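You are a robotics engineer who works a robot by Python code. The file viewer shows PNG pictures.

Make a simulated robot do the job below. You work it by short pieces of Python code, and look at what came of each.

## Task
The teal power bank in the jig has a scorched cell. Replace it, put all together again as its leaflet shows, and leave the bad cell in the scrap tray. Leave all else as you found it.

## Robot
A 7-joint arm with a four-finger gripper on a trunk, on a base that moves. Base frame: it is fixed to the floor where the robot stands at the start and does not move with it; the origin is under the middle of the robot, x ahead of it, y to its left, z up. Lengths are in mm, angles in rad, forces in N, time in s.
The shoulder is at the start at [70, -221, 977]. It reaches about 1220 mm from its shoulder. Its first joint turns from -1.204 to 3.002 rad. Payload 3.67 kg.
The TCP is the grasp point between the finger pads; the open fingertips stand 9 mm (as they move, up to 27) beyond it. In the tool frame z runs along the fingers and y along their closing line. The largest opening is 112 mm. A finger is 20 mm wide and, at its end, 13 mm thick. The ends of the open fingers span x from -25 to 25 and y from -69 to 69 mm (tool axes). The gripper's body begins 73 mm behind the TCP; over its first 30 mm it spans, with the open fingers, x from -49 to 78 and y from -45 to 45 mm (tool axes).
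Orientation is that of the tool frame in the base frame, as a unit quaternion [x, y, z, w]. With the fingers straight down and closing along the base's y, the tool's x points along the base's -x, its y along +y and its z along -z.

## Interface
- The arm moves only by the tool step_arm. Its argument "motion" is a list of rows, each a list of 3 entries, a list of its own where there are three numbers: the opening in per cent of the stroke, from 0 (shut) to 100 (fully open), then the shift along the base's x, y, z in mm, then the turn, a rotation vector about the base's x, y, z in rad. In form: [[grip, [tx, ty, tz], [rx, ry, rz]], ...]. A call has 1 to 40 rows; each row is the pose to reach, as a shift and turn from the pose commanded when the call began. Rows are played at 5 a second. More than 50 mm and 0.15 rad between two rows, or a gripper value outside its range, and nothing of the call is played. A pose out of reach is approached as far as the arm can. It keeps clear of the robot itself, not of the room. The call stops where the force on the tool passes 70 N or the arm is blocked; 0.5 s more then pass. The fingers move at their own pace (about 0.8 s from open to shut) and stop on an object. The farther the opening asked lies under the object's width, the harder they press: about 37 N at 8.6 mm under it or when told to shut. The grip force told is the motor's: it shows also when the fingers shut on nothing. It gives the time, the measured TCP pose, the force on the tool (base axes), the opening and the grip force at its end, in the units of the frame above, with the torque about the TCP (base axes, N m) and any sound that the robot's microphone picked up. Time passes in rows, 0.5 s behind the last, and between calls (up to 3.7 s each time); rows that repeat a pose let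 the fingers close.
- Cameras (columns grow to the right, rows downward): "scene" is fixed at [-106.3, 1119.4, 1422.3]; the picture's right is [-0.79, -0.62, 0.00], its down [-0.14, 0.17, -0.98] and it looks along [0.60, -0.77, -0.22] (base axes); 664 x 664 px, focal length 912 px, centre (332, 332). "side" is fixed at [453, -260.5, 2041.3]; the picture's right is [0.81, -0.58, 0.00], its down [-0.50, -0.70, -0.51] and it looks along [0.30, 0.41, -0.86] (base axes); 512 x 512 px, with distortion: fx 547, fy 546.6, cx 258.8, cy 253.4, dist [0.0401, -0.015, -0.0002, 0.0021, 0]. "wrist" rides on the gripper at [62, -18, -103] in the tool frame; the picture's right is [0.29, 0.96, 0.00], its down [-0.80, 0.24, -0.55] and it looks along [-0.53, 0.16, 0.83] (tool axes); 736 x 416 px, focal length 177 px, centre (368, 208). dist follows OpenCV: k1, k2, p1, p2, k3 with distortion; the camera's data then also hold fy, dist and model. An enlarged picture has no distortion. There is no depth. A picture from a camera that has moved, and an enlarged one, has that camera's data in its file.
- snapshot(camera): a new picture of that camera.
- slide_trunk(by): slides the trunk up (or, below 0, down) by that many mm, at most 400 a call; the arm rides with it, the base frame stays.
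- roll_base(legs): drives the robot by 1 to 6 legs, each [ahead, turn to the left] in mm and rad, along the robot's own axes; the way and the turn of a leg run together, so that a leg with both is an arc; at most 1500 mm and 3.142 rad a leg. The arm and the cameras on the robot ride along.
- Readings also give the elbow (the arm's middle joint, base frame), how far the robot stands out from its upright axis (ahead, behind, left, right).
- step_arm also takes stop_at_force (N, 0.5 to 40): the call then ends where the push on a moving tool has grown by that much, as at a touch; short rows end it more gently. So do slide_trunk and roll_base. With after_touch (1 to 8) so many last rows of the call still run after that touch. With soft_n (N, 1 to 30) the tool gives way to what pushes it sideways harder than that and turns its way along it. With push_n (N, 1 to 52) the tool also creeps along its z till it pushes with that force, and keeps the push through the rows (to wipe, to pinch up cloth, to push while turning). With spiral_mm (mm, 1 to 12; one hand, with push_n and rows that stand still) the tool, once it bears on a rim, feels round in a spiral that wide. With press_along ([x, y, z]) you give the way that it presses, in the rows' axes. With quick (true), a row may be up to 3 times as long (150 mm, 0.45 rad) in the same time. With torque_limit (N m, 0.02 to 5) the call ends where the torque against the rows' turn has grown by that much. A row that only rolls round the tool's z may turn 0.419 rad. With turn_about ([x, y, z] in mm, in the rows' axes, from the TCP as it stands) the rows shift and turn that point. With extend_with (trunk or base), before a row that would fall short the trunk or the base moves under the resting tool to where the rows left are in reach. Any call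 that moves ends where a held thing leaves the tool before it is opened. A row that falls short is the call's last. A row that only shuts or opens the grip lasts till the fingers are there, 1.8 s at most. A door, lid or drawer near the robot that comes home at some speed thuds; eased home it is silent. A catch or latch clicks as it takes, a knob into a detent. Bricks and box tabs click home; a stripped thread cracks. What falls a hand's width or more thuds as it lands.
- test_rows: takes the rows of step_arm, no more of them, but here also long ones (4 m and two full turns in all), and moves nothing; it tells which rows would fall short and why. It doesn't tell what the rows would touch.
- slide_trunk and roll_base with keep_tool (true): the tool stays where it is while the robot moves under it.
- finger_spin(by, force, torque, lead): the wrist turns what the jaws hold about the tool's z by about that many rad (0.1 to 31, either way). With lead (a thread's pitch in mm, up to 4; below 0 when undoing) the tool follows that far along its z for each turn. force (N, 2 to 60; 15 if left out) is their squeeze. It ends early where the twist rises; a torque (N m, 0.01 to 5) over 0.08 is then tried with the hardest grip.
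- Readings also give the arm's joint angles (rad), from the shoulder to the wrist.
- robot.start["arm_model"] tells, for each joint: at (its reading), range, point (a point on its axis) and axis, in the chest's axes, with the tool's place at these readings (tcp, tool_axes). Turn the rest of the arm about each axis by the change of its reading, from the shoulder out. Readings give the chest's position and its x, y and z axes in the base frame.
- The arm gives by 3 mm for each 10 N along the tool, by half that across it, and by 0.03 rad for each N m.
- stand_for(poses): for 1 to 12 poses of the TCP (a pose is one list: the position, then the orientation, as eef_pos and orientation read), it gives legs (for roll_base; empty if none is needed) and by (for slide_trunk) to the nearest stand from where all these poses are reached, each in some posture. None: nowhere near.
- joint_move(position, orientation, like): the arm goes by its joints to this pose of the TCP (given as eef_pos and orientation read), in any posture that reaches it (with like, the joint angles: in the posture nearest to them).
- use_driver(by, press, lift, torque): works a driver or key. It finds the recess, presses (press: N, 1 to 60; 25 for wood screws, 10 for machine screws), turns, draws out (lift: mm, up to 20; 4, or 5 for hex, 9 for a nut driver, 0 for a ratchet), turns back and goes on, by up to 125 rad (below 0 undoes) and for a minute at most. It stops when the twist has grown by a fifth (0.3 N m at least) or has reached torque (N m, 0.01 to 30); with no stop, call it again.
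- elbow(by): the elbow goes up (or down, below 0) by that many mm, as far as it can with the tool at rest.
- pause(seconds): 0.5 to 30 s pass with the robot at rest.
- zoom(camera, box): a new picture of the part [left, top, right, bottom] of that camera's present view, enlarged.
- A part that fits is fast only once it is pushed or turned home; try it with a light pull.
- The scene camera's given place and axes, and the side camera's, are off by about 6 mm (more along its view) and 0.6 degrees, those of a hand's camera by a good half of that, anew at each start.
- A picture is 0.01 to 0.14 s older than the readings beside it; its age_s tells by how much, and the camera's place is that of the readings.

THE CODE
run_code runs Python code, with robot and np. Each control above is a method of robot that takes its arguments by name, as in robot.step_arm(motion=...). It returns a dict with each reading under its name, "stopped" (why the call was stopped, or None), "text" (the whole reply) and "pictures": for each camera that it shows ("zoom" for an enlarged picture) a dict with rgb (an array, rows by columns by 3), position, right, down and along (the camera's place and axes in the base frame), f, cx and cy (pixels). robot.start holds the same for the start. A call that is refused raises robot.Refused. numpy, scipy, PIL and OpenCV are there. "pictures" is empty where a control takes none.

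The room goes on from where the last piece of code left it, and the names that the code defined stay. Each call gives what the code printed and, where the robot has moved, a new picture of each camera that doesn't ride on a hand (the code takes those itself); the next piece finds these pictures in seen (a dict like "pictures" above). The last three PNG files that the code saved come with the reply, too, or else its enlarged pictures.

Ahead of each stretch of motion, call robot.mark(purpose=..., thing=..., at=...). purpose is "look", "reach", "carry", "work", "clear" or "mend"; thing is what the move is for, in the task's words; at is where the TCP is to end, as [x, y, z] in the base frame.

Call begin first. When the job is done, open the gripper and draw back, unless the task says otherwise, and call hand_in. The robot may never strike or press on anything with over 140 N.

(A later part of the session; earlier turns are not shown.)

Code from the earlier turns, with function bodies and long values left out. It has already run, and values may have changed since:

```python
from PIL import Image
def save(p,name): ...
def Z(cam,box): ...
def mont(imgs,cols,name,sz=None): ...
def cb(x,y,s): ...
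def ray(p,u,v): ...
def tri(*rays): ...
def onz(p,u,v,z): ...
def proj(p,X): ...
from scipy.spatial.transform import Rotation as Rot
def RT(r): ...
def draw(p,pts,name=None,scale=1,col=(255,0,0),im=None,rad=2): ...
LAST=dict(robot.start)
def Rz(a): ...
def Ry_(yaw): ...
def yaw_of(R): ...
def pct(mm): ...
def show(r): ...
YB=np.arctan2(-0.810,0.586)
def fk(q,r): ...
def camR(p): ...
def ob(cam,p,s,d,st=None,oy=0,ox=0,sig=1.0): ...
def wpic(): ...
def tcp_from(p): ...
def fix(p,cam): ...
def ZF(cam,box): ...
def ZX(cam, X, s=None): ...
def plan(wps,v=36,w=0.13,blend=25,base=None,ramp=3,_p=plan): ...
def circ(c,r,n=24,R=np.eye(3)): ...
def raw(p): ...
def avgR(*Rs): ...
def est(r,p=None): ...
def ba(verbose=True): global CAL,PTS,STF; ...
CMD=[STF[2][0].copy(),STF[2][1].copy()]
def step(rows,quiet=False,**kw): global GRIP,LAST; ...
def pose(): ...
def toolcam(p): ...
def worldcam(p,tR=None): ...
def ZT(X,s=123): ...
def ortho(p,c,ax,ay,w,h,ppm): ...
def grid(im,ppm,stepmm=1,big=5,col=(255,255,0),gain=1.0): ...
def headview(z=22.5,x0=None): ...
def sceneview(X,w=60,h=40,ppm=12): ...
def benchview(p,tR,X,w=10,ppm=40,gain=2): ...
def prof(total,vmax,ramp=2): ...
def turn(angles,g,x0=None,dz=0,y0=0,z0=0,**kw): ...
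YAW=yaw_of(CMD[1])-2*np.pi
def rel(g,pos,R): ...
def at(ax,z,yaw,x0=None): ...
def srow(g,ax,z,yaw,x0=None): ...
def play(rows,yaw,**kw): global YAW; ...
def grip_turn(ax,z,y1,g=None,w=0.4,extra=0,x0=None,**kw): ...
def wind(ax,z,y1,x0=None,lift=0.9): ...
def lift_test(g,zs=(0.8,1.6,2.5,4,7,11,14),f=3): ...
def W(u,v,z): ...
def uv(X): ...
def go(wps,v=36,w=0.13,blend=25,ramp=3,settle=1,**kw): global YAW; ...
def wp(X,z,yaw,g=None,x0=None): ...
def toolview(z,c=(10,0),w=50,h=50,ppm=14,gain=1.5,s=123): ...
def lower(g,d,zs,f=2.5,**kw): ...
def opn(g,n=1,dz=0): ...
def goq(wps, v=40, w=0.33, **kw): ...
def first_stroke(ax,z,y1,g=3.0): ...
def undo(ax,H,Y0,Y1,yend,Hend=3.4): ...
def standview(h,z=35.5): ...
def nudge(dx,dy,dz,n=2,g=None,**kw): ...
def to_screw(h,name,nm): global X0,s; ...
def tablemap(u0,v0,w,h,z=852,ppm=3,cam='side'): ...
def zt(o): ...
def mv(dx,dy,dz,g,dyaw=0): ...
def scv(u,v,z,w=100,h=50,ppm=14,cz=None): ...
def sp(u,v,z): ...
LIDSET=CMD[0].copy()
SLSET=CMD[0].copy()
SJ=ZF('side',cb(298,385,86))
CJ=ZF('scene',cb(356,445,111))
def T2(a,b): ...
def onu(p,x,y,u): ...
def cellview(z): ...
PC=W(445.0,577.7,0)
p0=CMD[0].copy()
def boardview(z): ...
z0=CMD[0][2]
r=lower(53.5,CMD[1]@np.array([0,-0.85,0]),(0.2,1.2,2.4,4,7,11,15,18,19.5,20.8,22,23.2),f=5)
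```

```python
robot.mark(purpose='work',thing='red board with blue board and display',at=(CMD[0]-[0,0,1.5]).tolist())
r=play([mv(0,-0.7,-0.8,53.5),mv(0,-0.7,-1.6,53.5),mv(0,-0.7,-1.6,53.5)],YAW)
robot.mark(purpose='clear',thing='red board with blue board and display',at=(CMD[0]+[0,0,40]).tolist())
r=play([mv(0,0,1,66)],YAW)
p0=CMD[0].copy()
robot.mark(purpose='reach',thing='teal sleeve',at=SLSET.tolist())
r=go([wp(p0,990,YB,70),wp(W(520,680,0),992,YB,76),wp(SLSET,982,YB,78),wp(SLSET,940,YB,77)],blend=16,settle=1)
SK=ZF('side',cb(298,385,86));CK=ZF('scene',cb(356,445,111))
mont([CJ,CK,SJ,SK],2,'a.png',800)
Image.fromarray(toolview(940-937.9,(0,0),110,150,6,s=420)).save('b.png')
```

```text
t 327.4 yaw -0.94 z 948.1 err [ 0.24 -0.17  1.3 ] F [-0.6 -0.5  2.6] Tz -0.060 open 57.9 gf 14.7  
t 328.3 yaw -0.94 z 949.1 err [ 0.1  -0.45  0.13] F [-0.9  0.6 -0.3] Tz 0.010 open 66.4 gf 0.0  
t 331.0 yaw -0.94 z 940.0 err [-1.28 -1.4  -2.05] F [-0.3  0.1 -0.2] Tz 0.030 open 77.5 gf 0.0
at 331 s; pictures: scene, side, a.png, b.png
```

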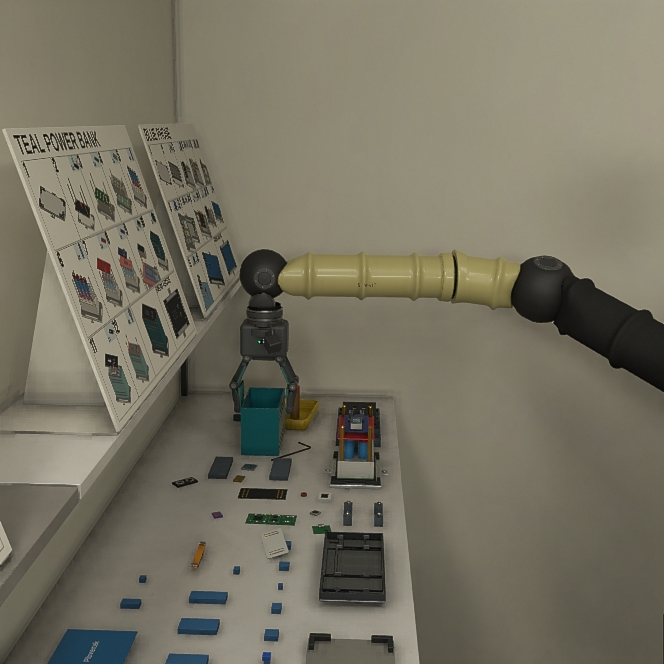

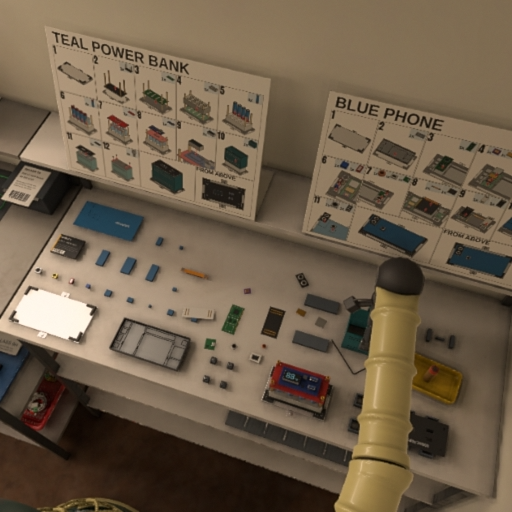

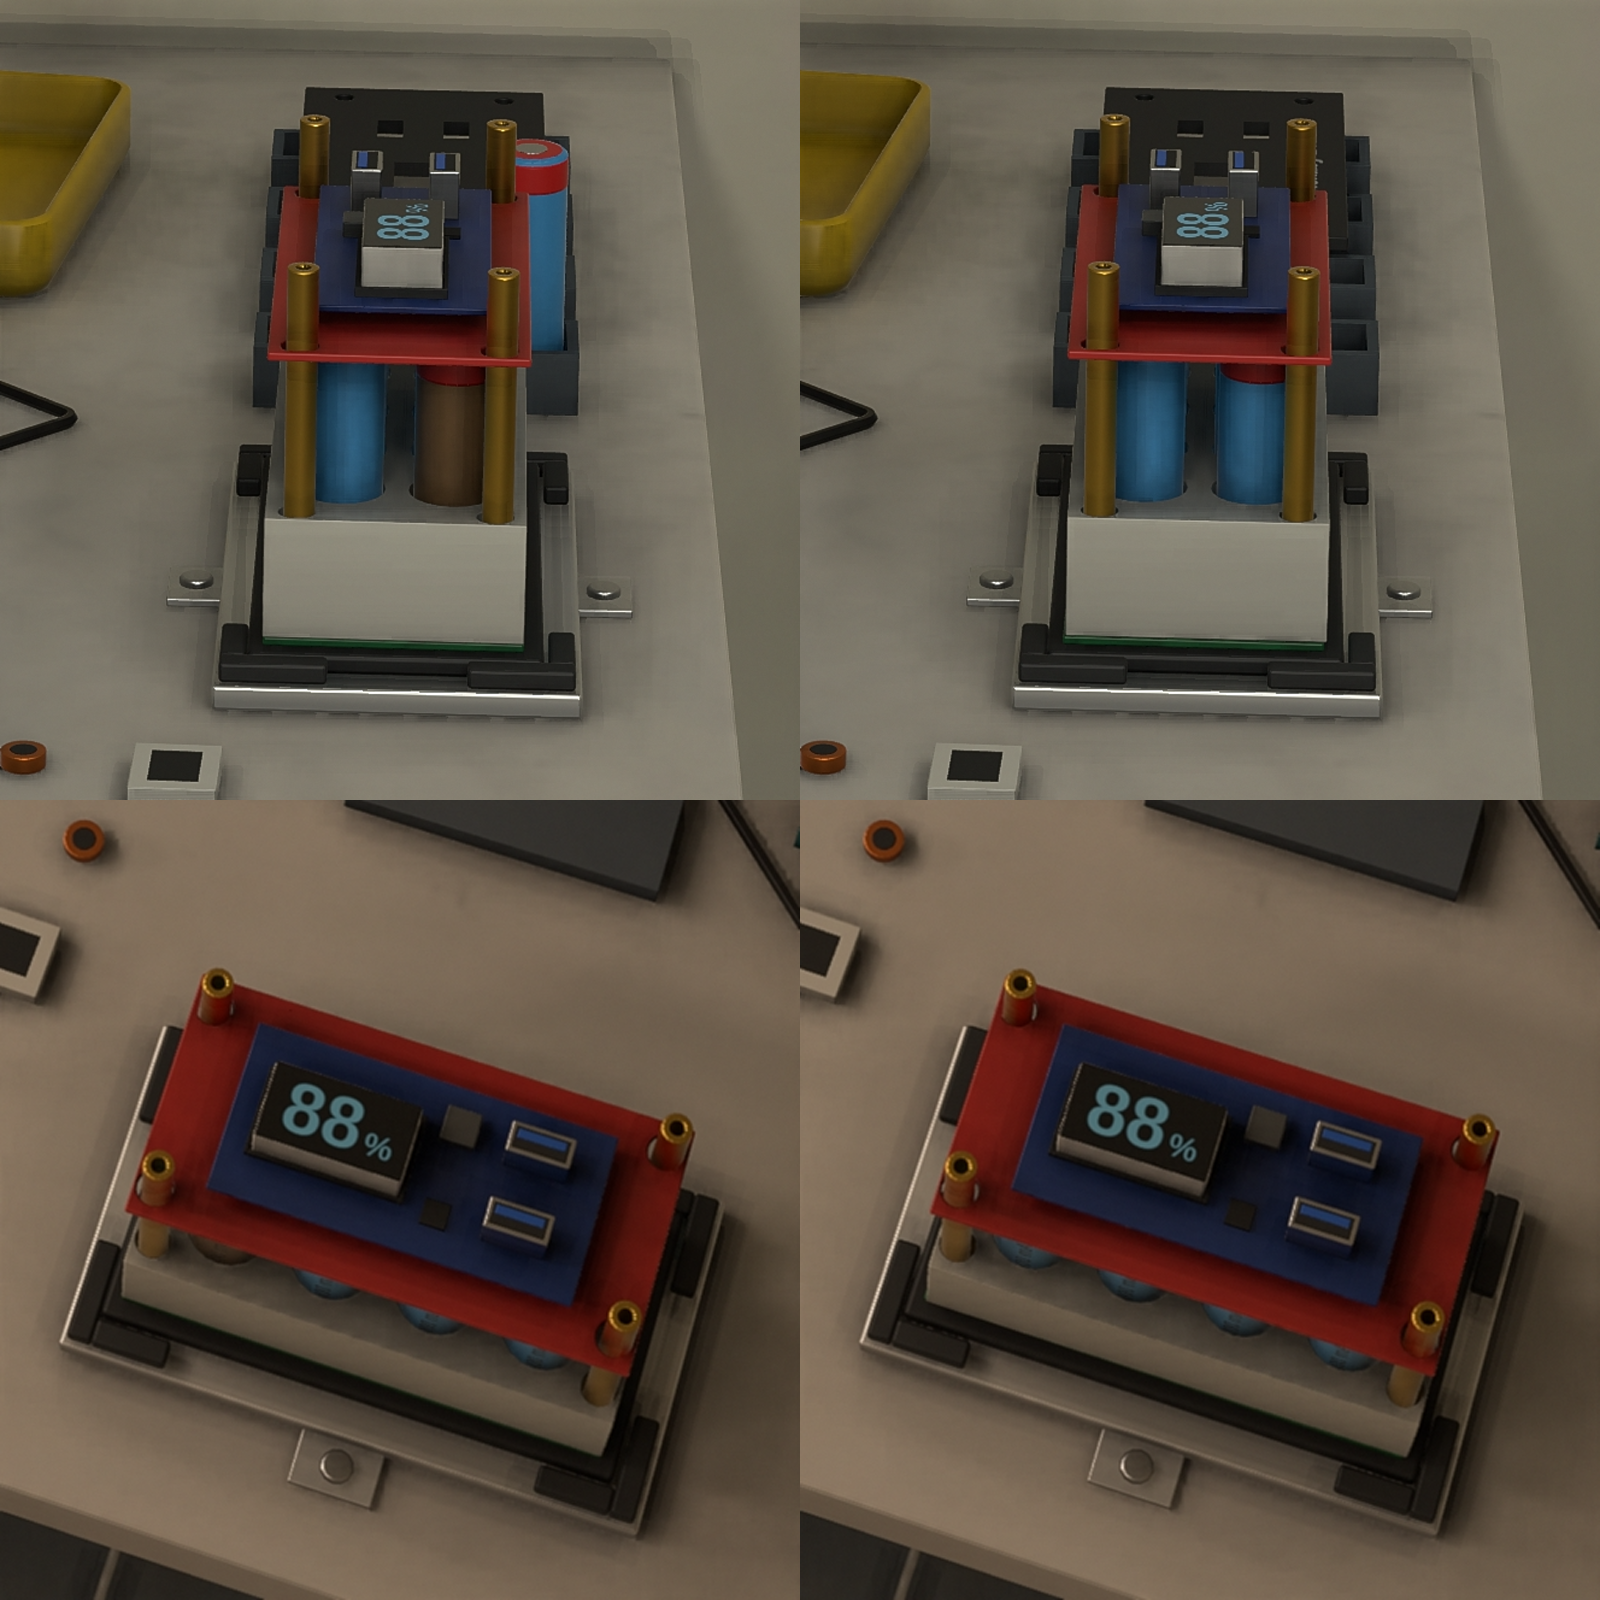

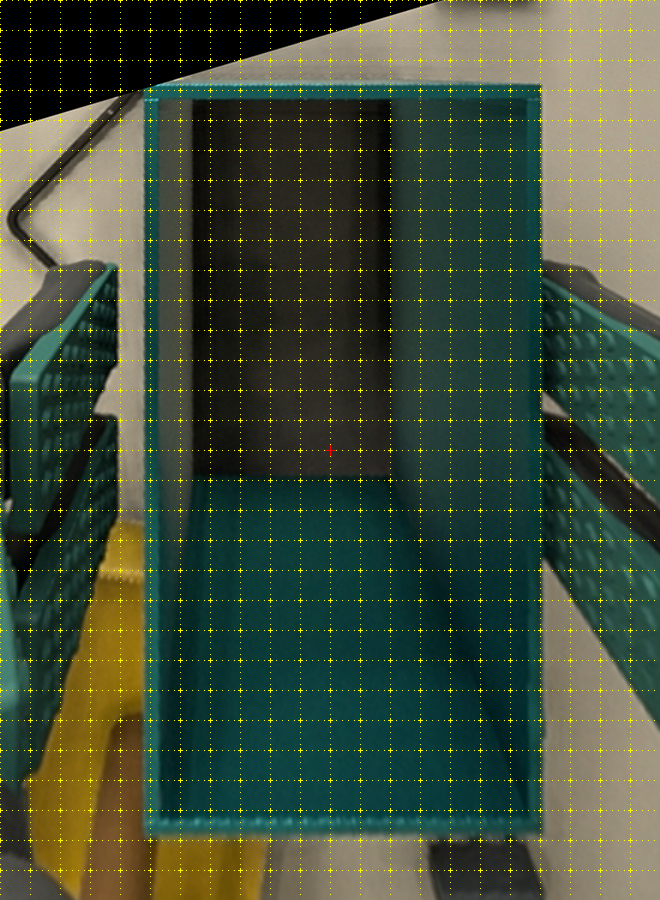

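```python
r=play([mv(-0.5,1.5,0.5,69),mv(-0.5,1.5,0.8,61.5),mv(-0.5,1.5,0.8,61.5)],YAW)
SZ=est(r)[0];print(SZ)
BC=W(445.2,577.7,0)
robot.mark(purpose='carry',thing='teal sleeve',at=[BC[0],BC[1],949])
p0=CMD[0].copy()
r=go([wp(p0,985,YB),wp(W(500,690,0),1052,YB),wp(BC,1058,YB),wp(BC,1041,YB)],blend=18,settle=1)
def sleeveview(z):
    p=ZT([0,0,60],300);Image.fromarray(grid(ortho(p,[0,0,z],[0,1,0],[-1,0,0],90,150,7),7,stepmm=5,big=2,gain=2)).save('a.png')
sleeveview(92)
Image.fromarray(scv(383.8,577.7,935,90,70,14)).save('b.png')
```

```text
t 332.0 yaw -0.94 z 940.8 err [-0.43 -1.26 -2.97] F [-0.3 -0.1  0.8] Tz -0.020 open 66.2 gf 16.6  
[939.43 -27.22 937.83]
t 334.8 yaw -0.94 z 1041.0 err [-1.8  -1.09 -1.69] F [ 0.7  0.4 -2.3] Tz -0.020 open 66.2 gf 16.6
at 335 s; pictures: scene, side, a.png, b.png
```

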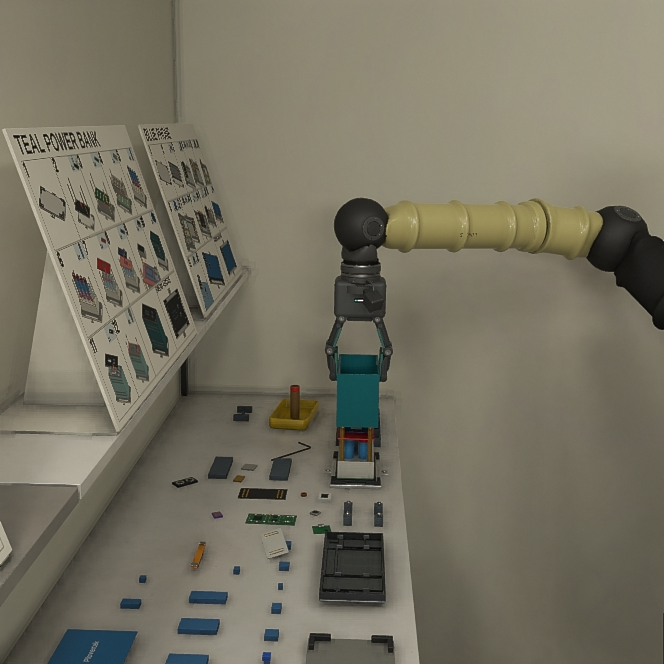

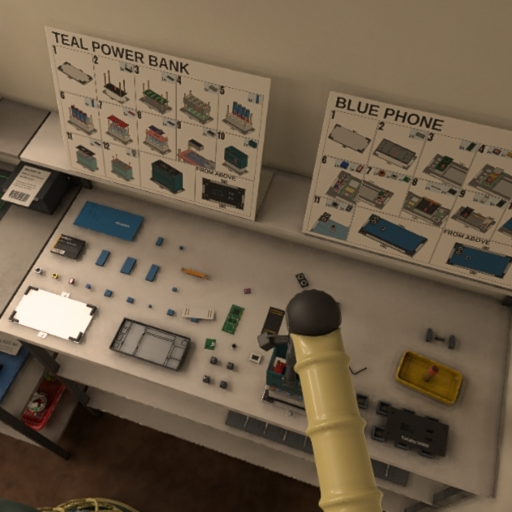

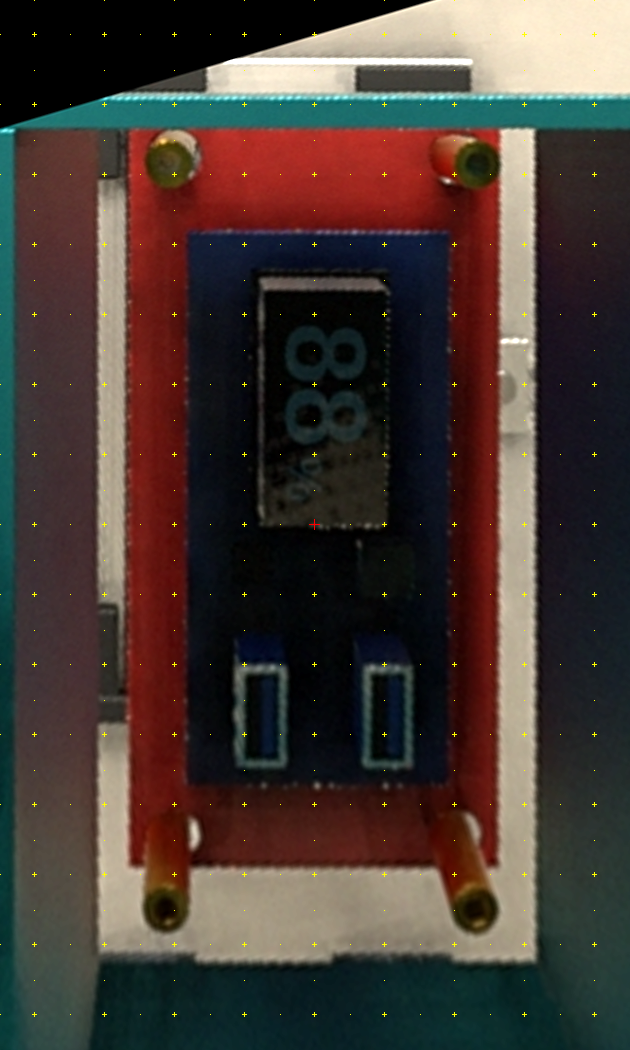

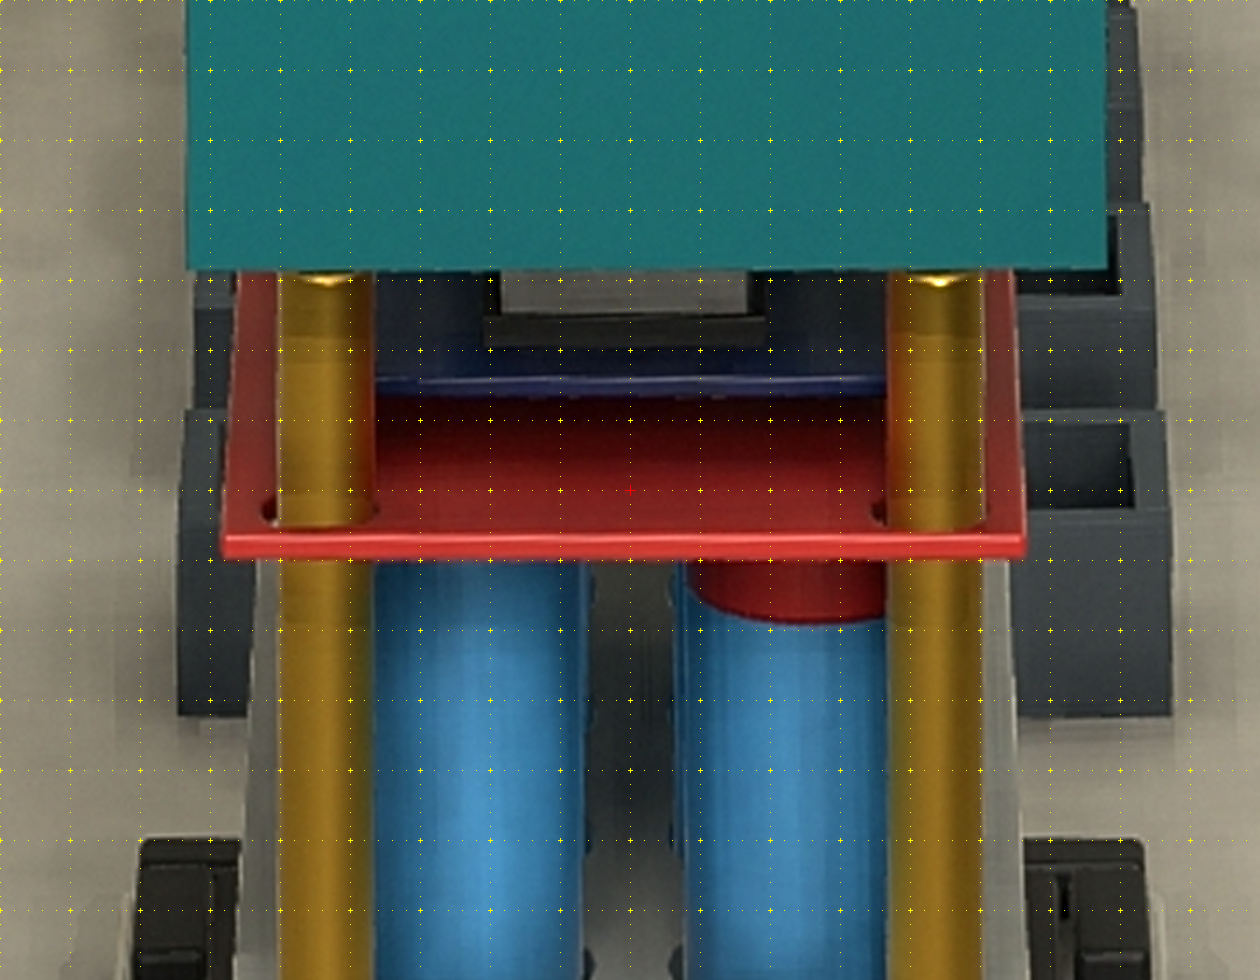

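```python
z0=CMD[0][2]
r=lower(61.5,CMD[1]@np.array([-0.2,1.1,0]),(1,5,10,15,19,22,25,30,35,40,45,50,55,58,61,66,71,76,81,84.5,86.5,88,89.3,90.6,92,93.4),f=5)
print(z0-CMD[0][2])
p=ZT([0,0,10],420);Image.fromarray(grid(ortho(p,[0,0,0.5],[0,1,0],[-1,0,0],90,140,8),8,stepmm=5,big=2,gain=1.6)).save('a.png')
Image.fromarray(scv(383.8,577.7,905,90,110,10)).save('b.png')
```

```text
t 337.0 yaw -0.94 z 1017.6 err [0. 0. 0.] F [0.3 0.3 1.1] Tz -0.080 open 66.2 gf 17.0 stopped in row 9: the force on the tool changed by as much as was asked; the commanded pose now lies on the row's line, as far along as the tool got ["stopped in row 9: the force on the tool changed by as much as was asked; the commanded pose now lies on the row's line, as far along as the tool got"]
23.410478966984783
at 337 s; pictures: scene, side, a.png, b.png
```

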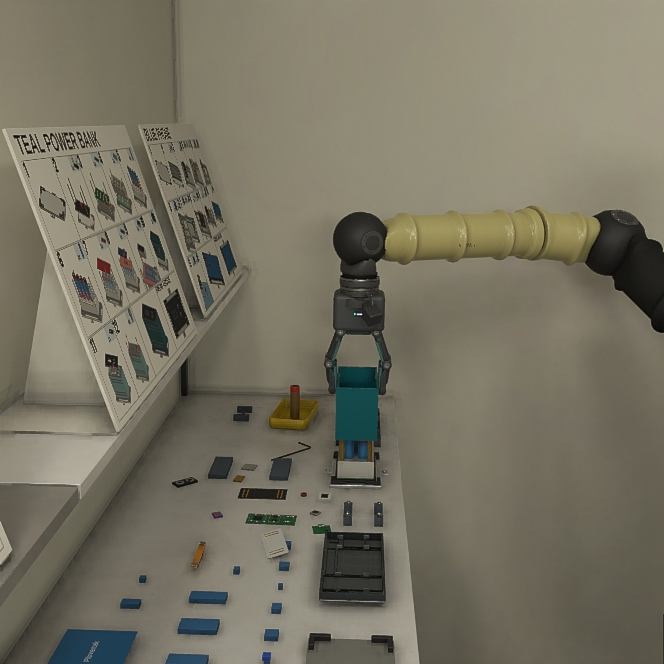

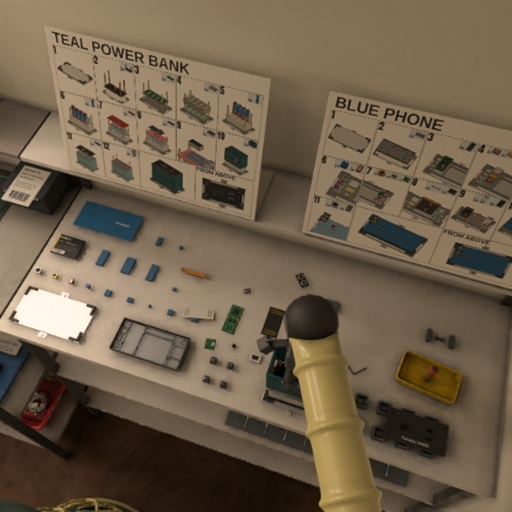

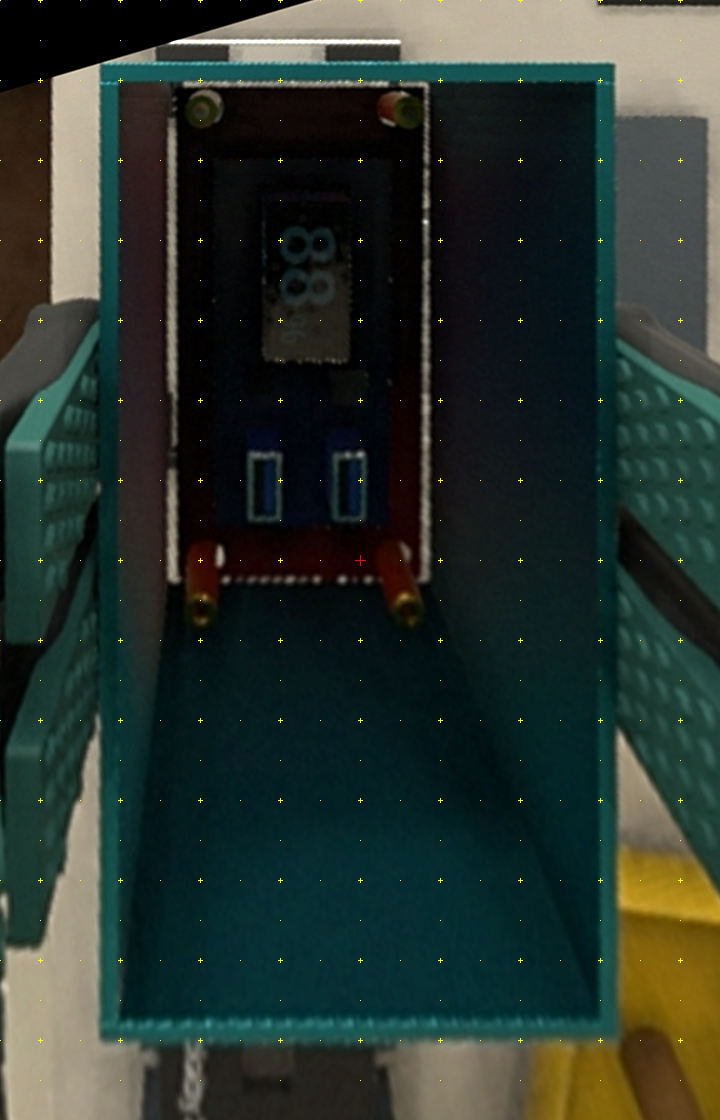

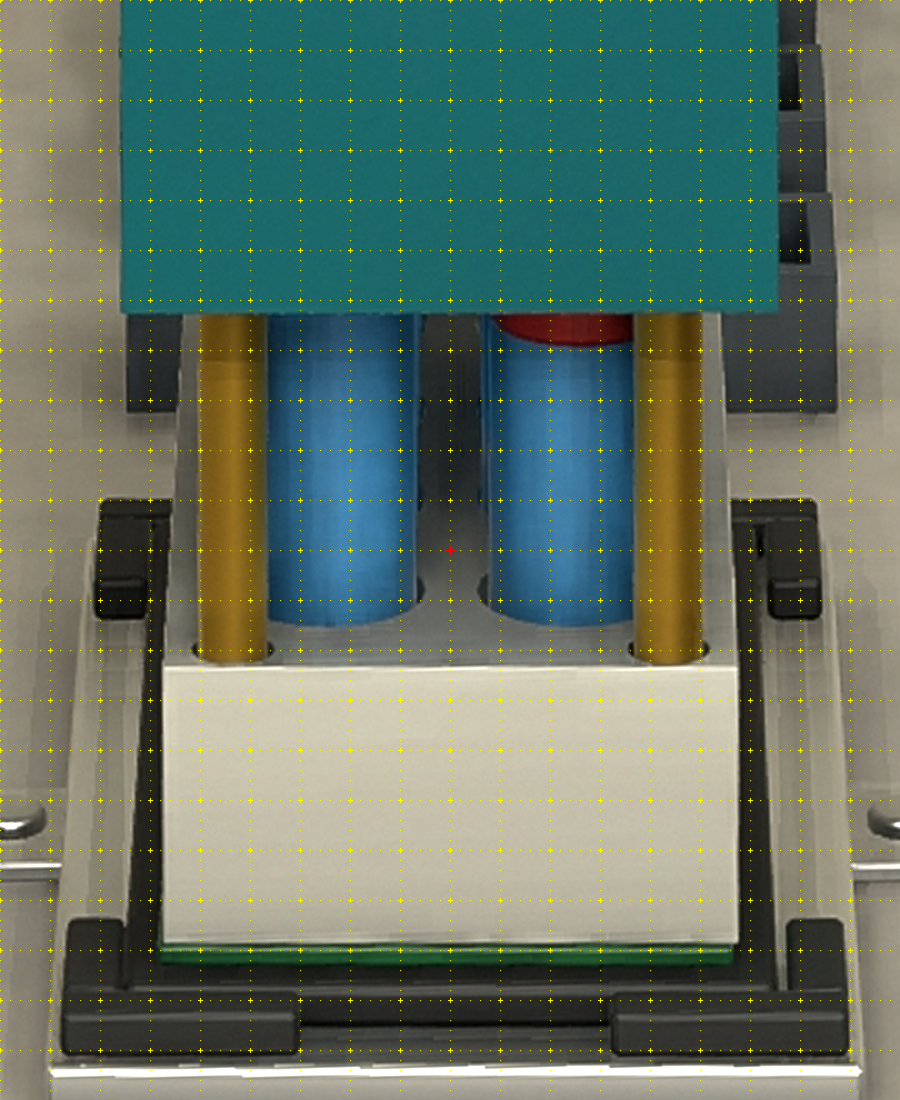

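```python
a=[]
for x in(52,-52):
    p=ZT([x,0,88],123);a.append(grid(ortho(p,[x,0,88],[0,1,0],[-1,0,0],76,30,18),18,gain=3))
mont(a,1,'a.png')
print(LAST['ft_torque'],LAST['contact_force'],Rot.from_matrix(CMD[1]@Ry_(YB).T).as_rotvec()*1000)
save(ZF('side',cb(298,385,86)),'b.png')
```

```text
[-0.1, 0.02, -0.08] [0.3, 0.3, 1.1] [ 2.01 -1.36  4.02]
at 337 s; pictures: a.png, b.png
```

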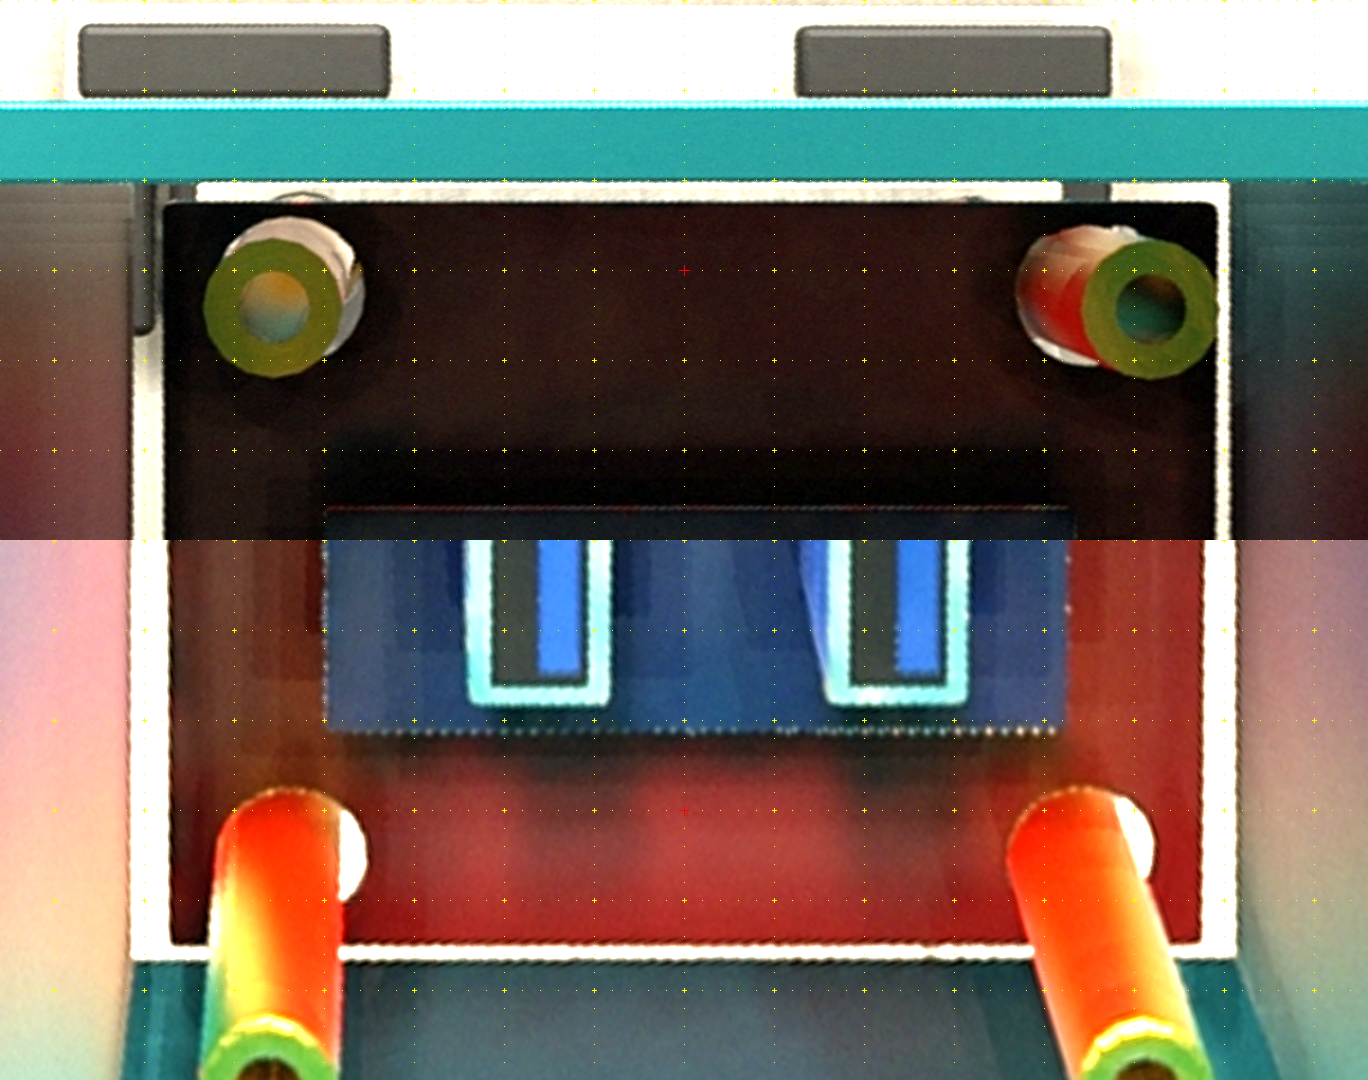

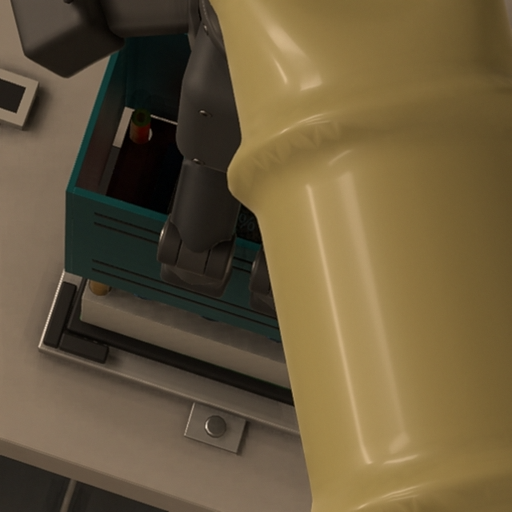

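```python
robot.mark(purpose='mend',thing='teal sleeve',at=(CMD[0]+[0,0,3]).tolist())
r=play([mv(0,0,2.5,61.5),mv(-1.1,0,4,61.5,-0.003),mv(-1.1,0,4,61.5,-0.003)],YAW-0.003)
def gapview(z=88):
    a=[]
    for x in(52,-52):
        p=ZT([x,0,z],123);a.append(grid(ortho(p,[x,0,z],[0,1,0],[-1,0,0],76,30,18),18,gain=2.5))
    mont(a,1,'a.png')
gapview()
Image.fromarray(scv(383.8,577.7,930,90,40,14)).save('b.png')
```

```text
t 338.2 yaw -0.94 z 1021.6 err [ 0.8  -0.75 -1.52] F [ 0.1 -0.6 -0.3] Tz -0.020 open 66.2 gf 16.9
at 338 s; pictures: scene, side, a.png, b.png
```

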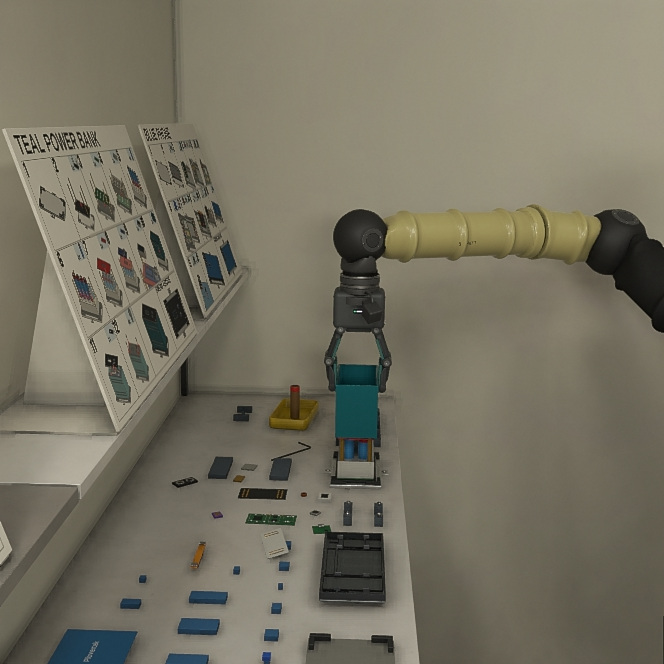

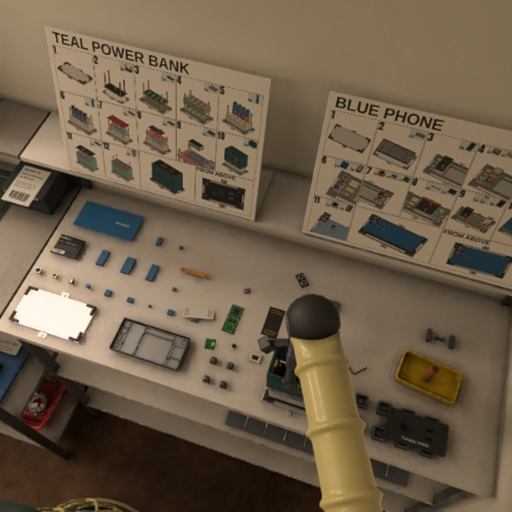

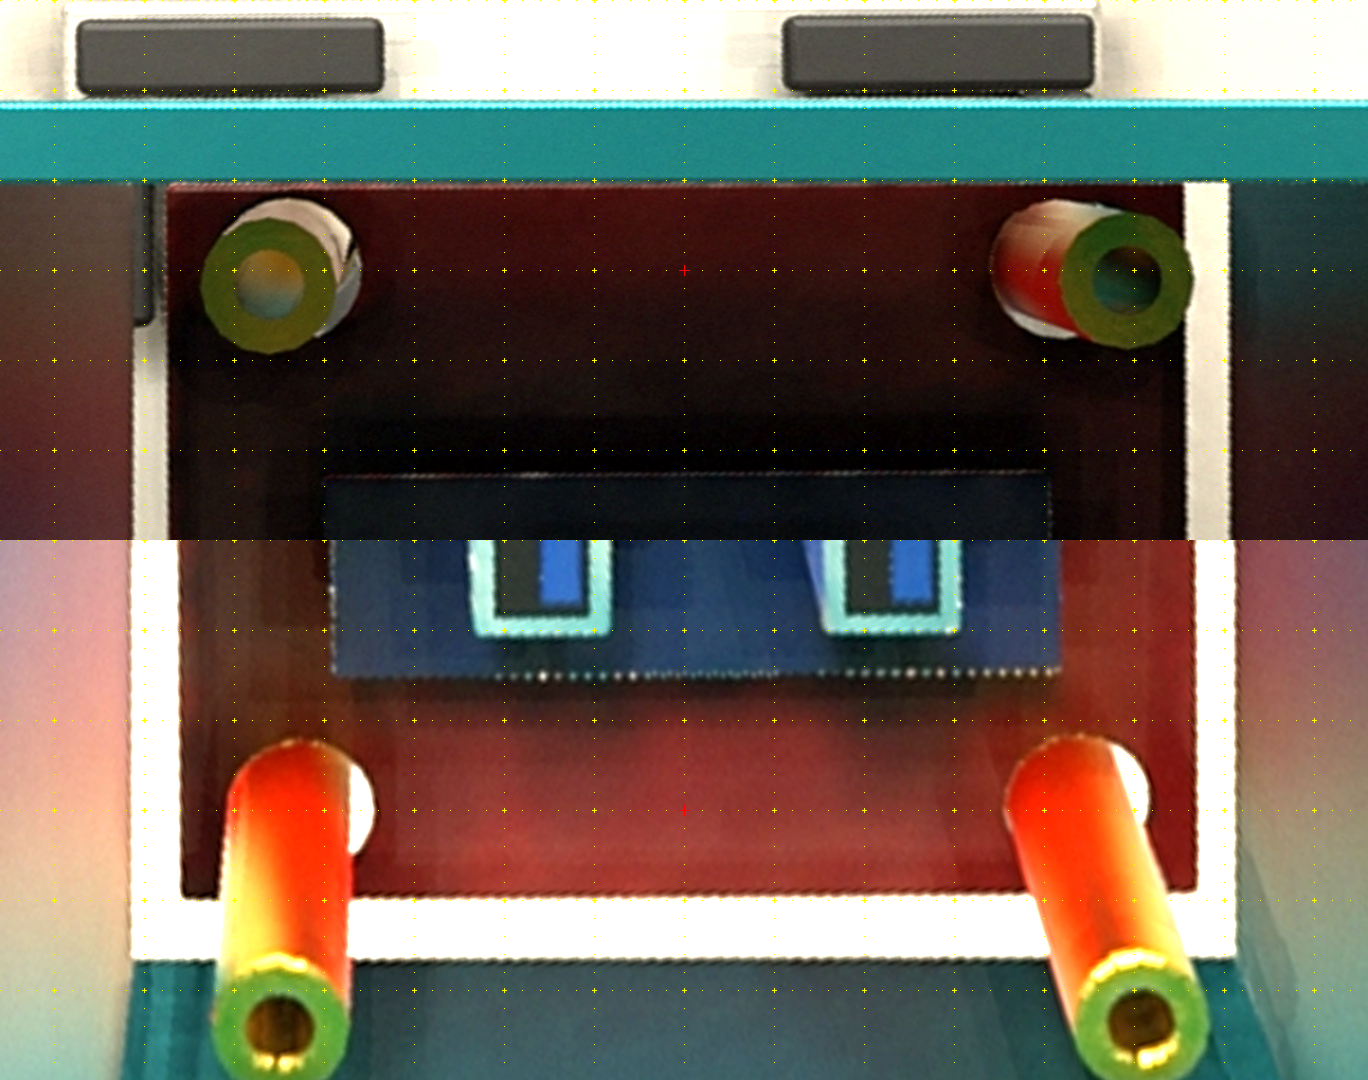

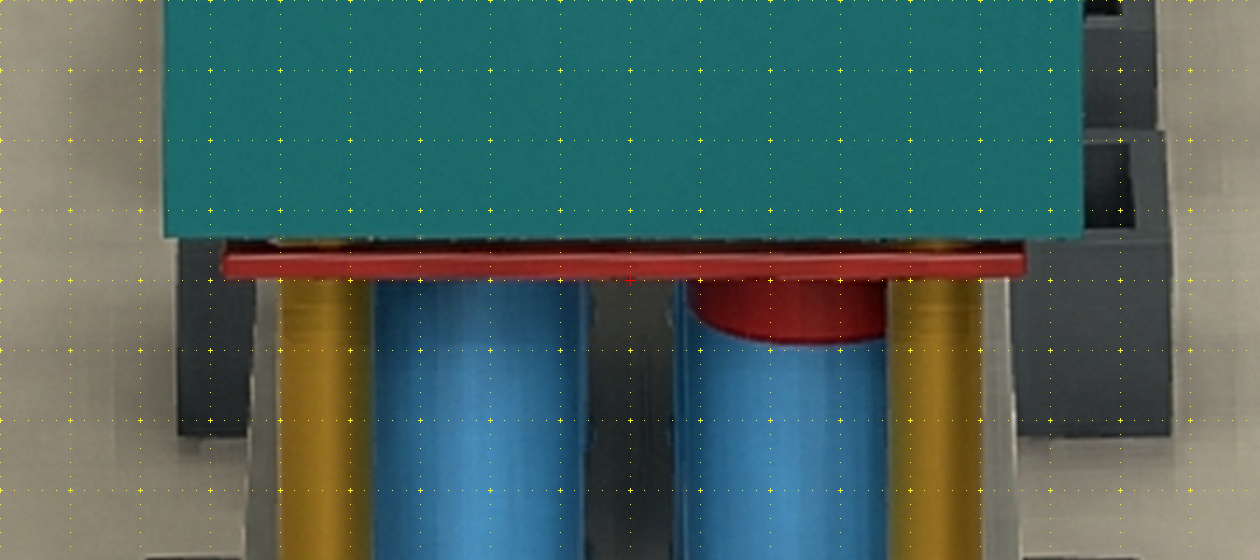

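```python
robot.mark(purpose='carry',thing='teal sleeve',at=[BC[0],BC[1],949])
z0=CMD[0][2]
r=play([mv(-0.3,0,-z,61.5,0.003) for z in(1,2.5,4.5,7,11,16,21,26,31,36,39,41.5,44,48,53,58,63,66,68,69.4,70.8,72.2,73.6,75)],YAW+0.003,stop_at_force=4)
print(z0-CMD[0][2])
def sleevetop():
    p=ZT([0,0,10],420);Image.fromarray(grid(ortho(p,[0,0,0.5],[0,1,0],[-1,0,0],90,140,8),8,stepmm=5,big=2,gain=1.6)).save('a.png')
    Image.fromarray(scv(383.8,577.7,905,90,110,10)).save('b.png')
sleevetop()
```

```text
t 343.6 yaw -0.95 z 949.6 err [0. 0. 0.] F [-0.4 -0.2 -0.3] Tz 0.020 open 66.2 gf 16.5 stopped in row 24: the force on the tool changed by as much as was asked; the commanded pose now lies on the row's line, as far along as the tool got ["stopped in row 24: the force on the tool changed by as much as was asked; the commanded pose now lies on the row's line, as far along as the tool got"]
72.00695027731479
at 344 s; pictures: scene, side, a.png, b.png
```

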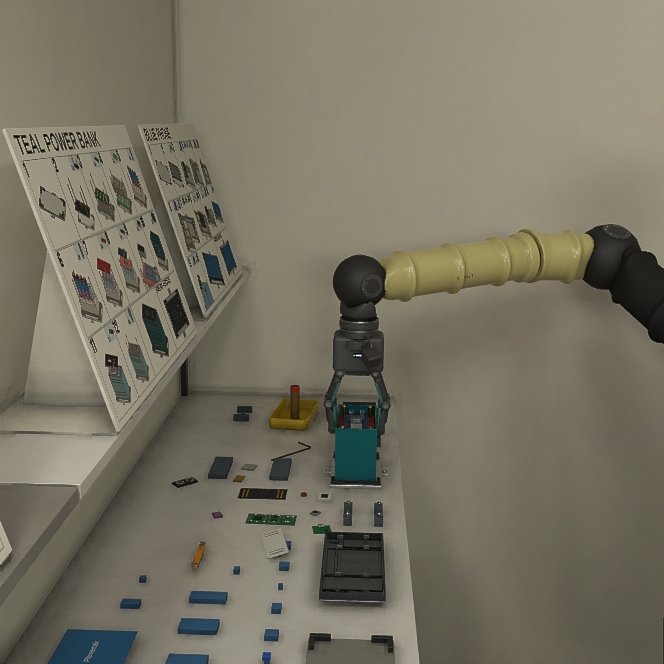

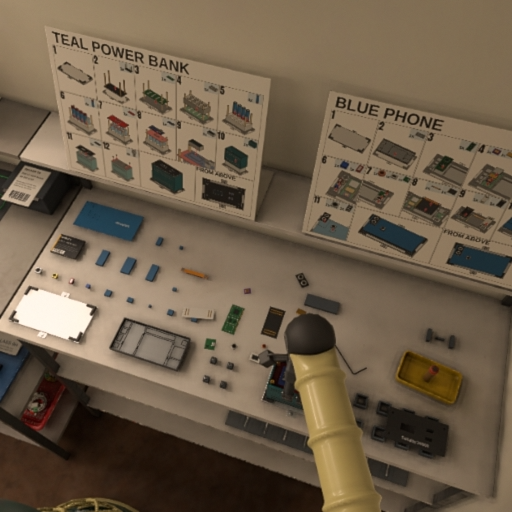

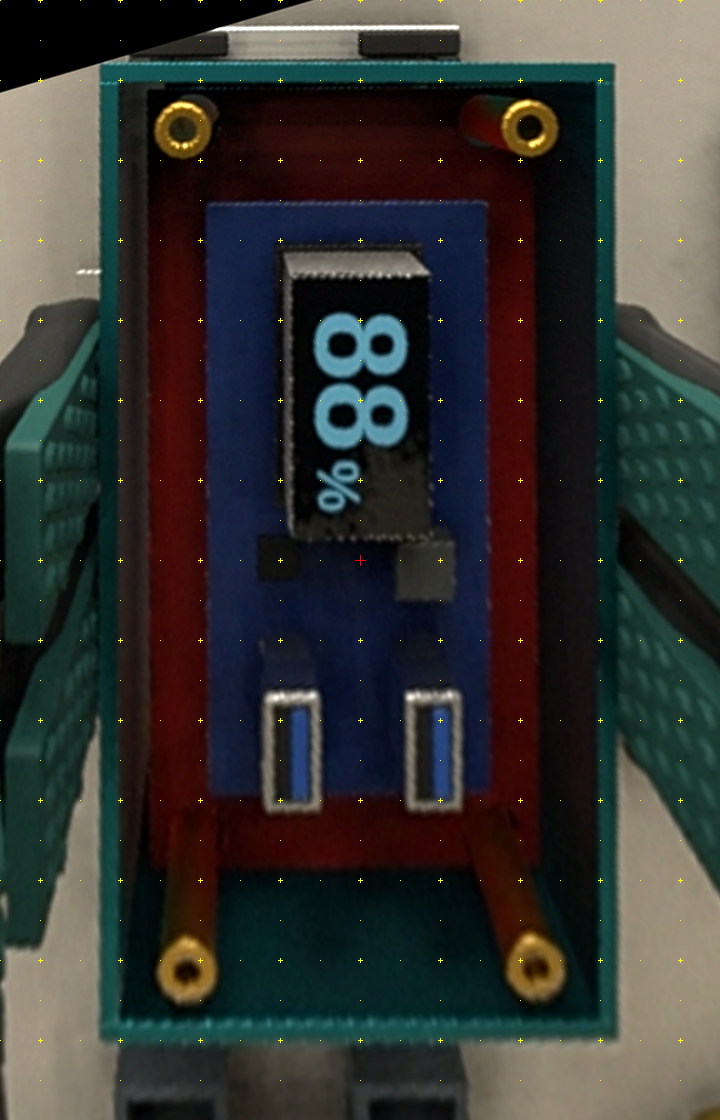

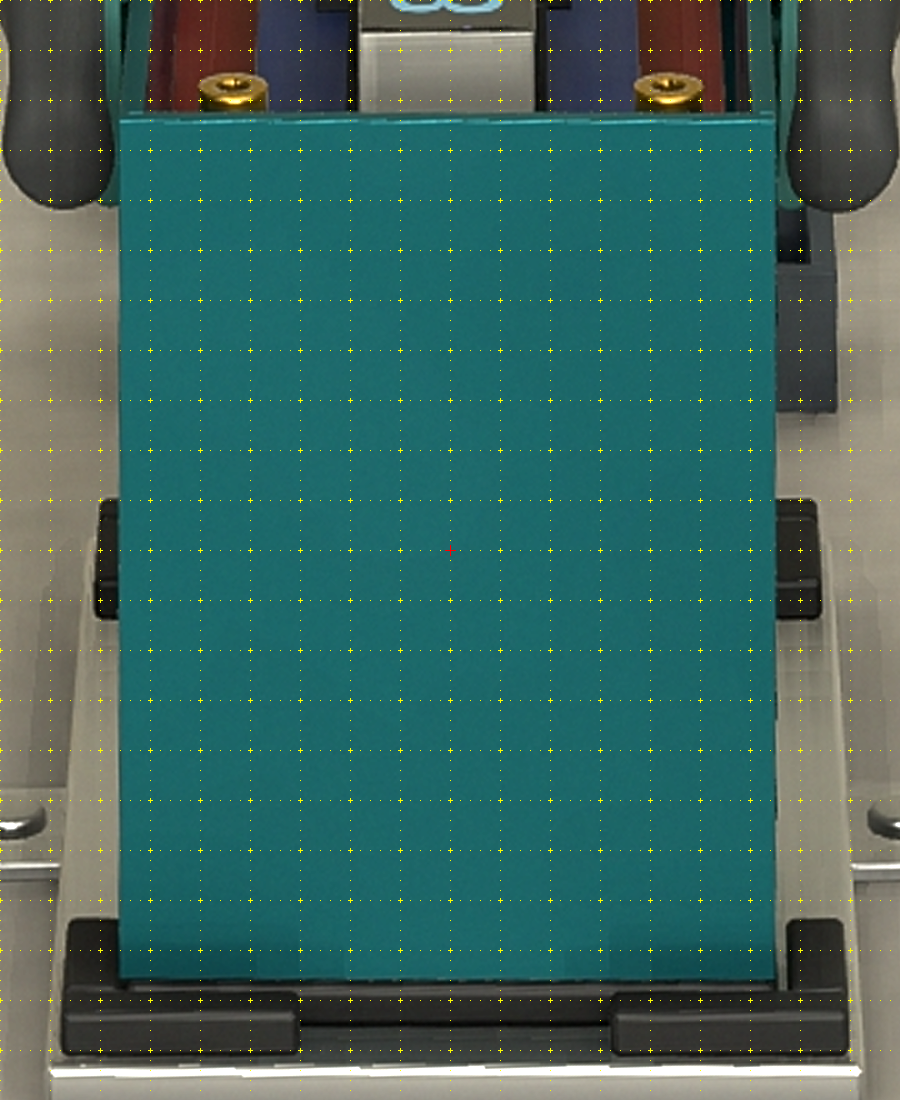

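```python
robot.mark(purpose='clear',thing='teal sleeve',at=(CMD[0]+[0,0,40]).tolist())
r=play([mv(0,0,-0.6,61.5),mv(0,0,-0.6,76)],YAW)
p0=CMD[0].copy()
robot.mark(purpose='reach',thing='lid',at=LIDSET.tolist())
r=go([wp(p0,990,YB,78),wp(W(620,574,0),988,YB,78),wp(LIDSET,945,YB,78),wp(LIDSET,894.5,YB,75)],blend=18,settle=1)
p=ZT([0,0,21],420);Image.fromarray(grid(ortho(p,[0,0,21],[0,1,0],[-1,0,0],100,140,8),8,stepmm=5,big=2,gain=1.8)).save('a.png')
SK=ZF('side',cb(298,385,86));CK=ZF('scene',cb(356,430,130))
mont([CK,SK],2,'b.png',900)
```

```text
t 344.3 yaw -0.95 z 949.0 err [-0.14 -0.62 -1.34] F [ 0.7 -0.2  0.5] Tz -0.020 open 75.9 gf 0.0  
t 347.4 yaw -0.94 z 894.5 err [-0.58 -1.28  1.26] F [-0.8 -0.4  0.7] Tz -0.030 open 75.9 gf 0.0
at 347 s; pictures: scene, side, a.png, b.png
```

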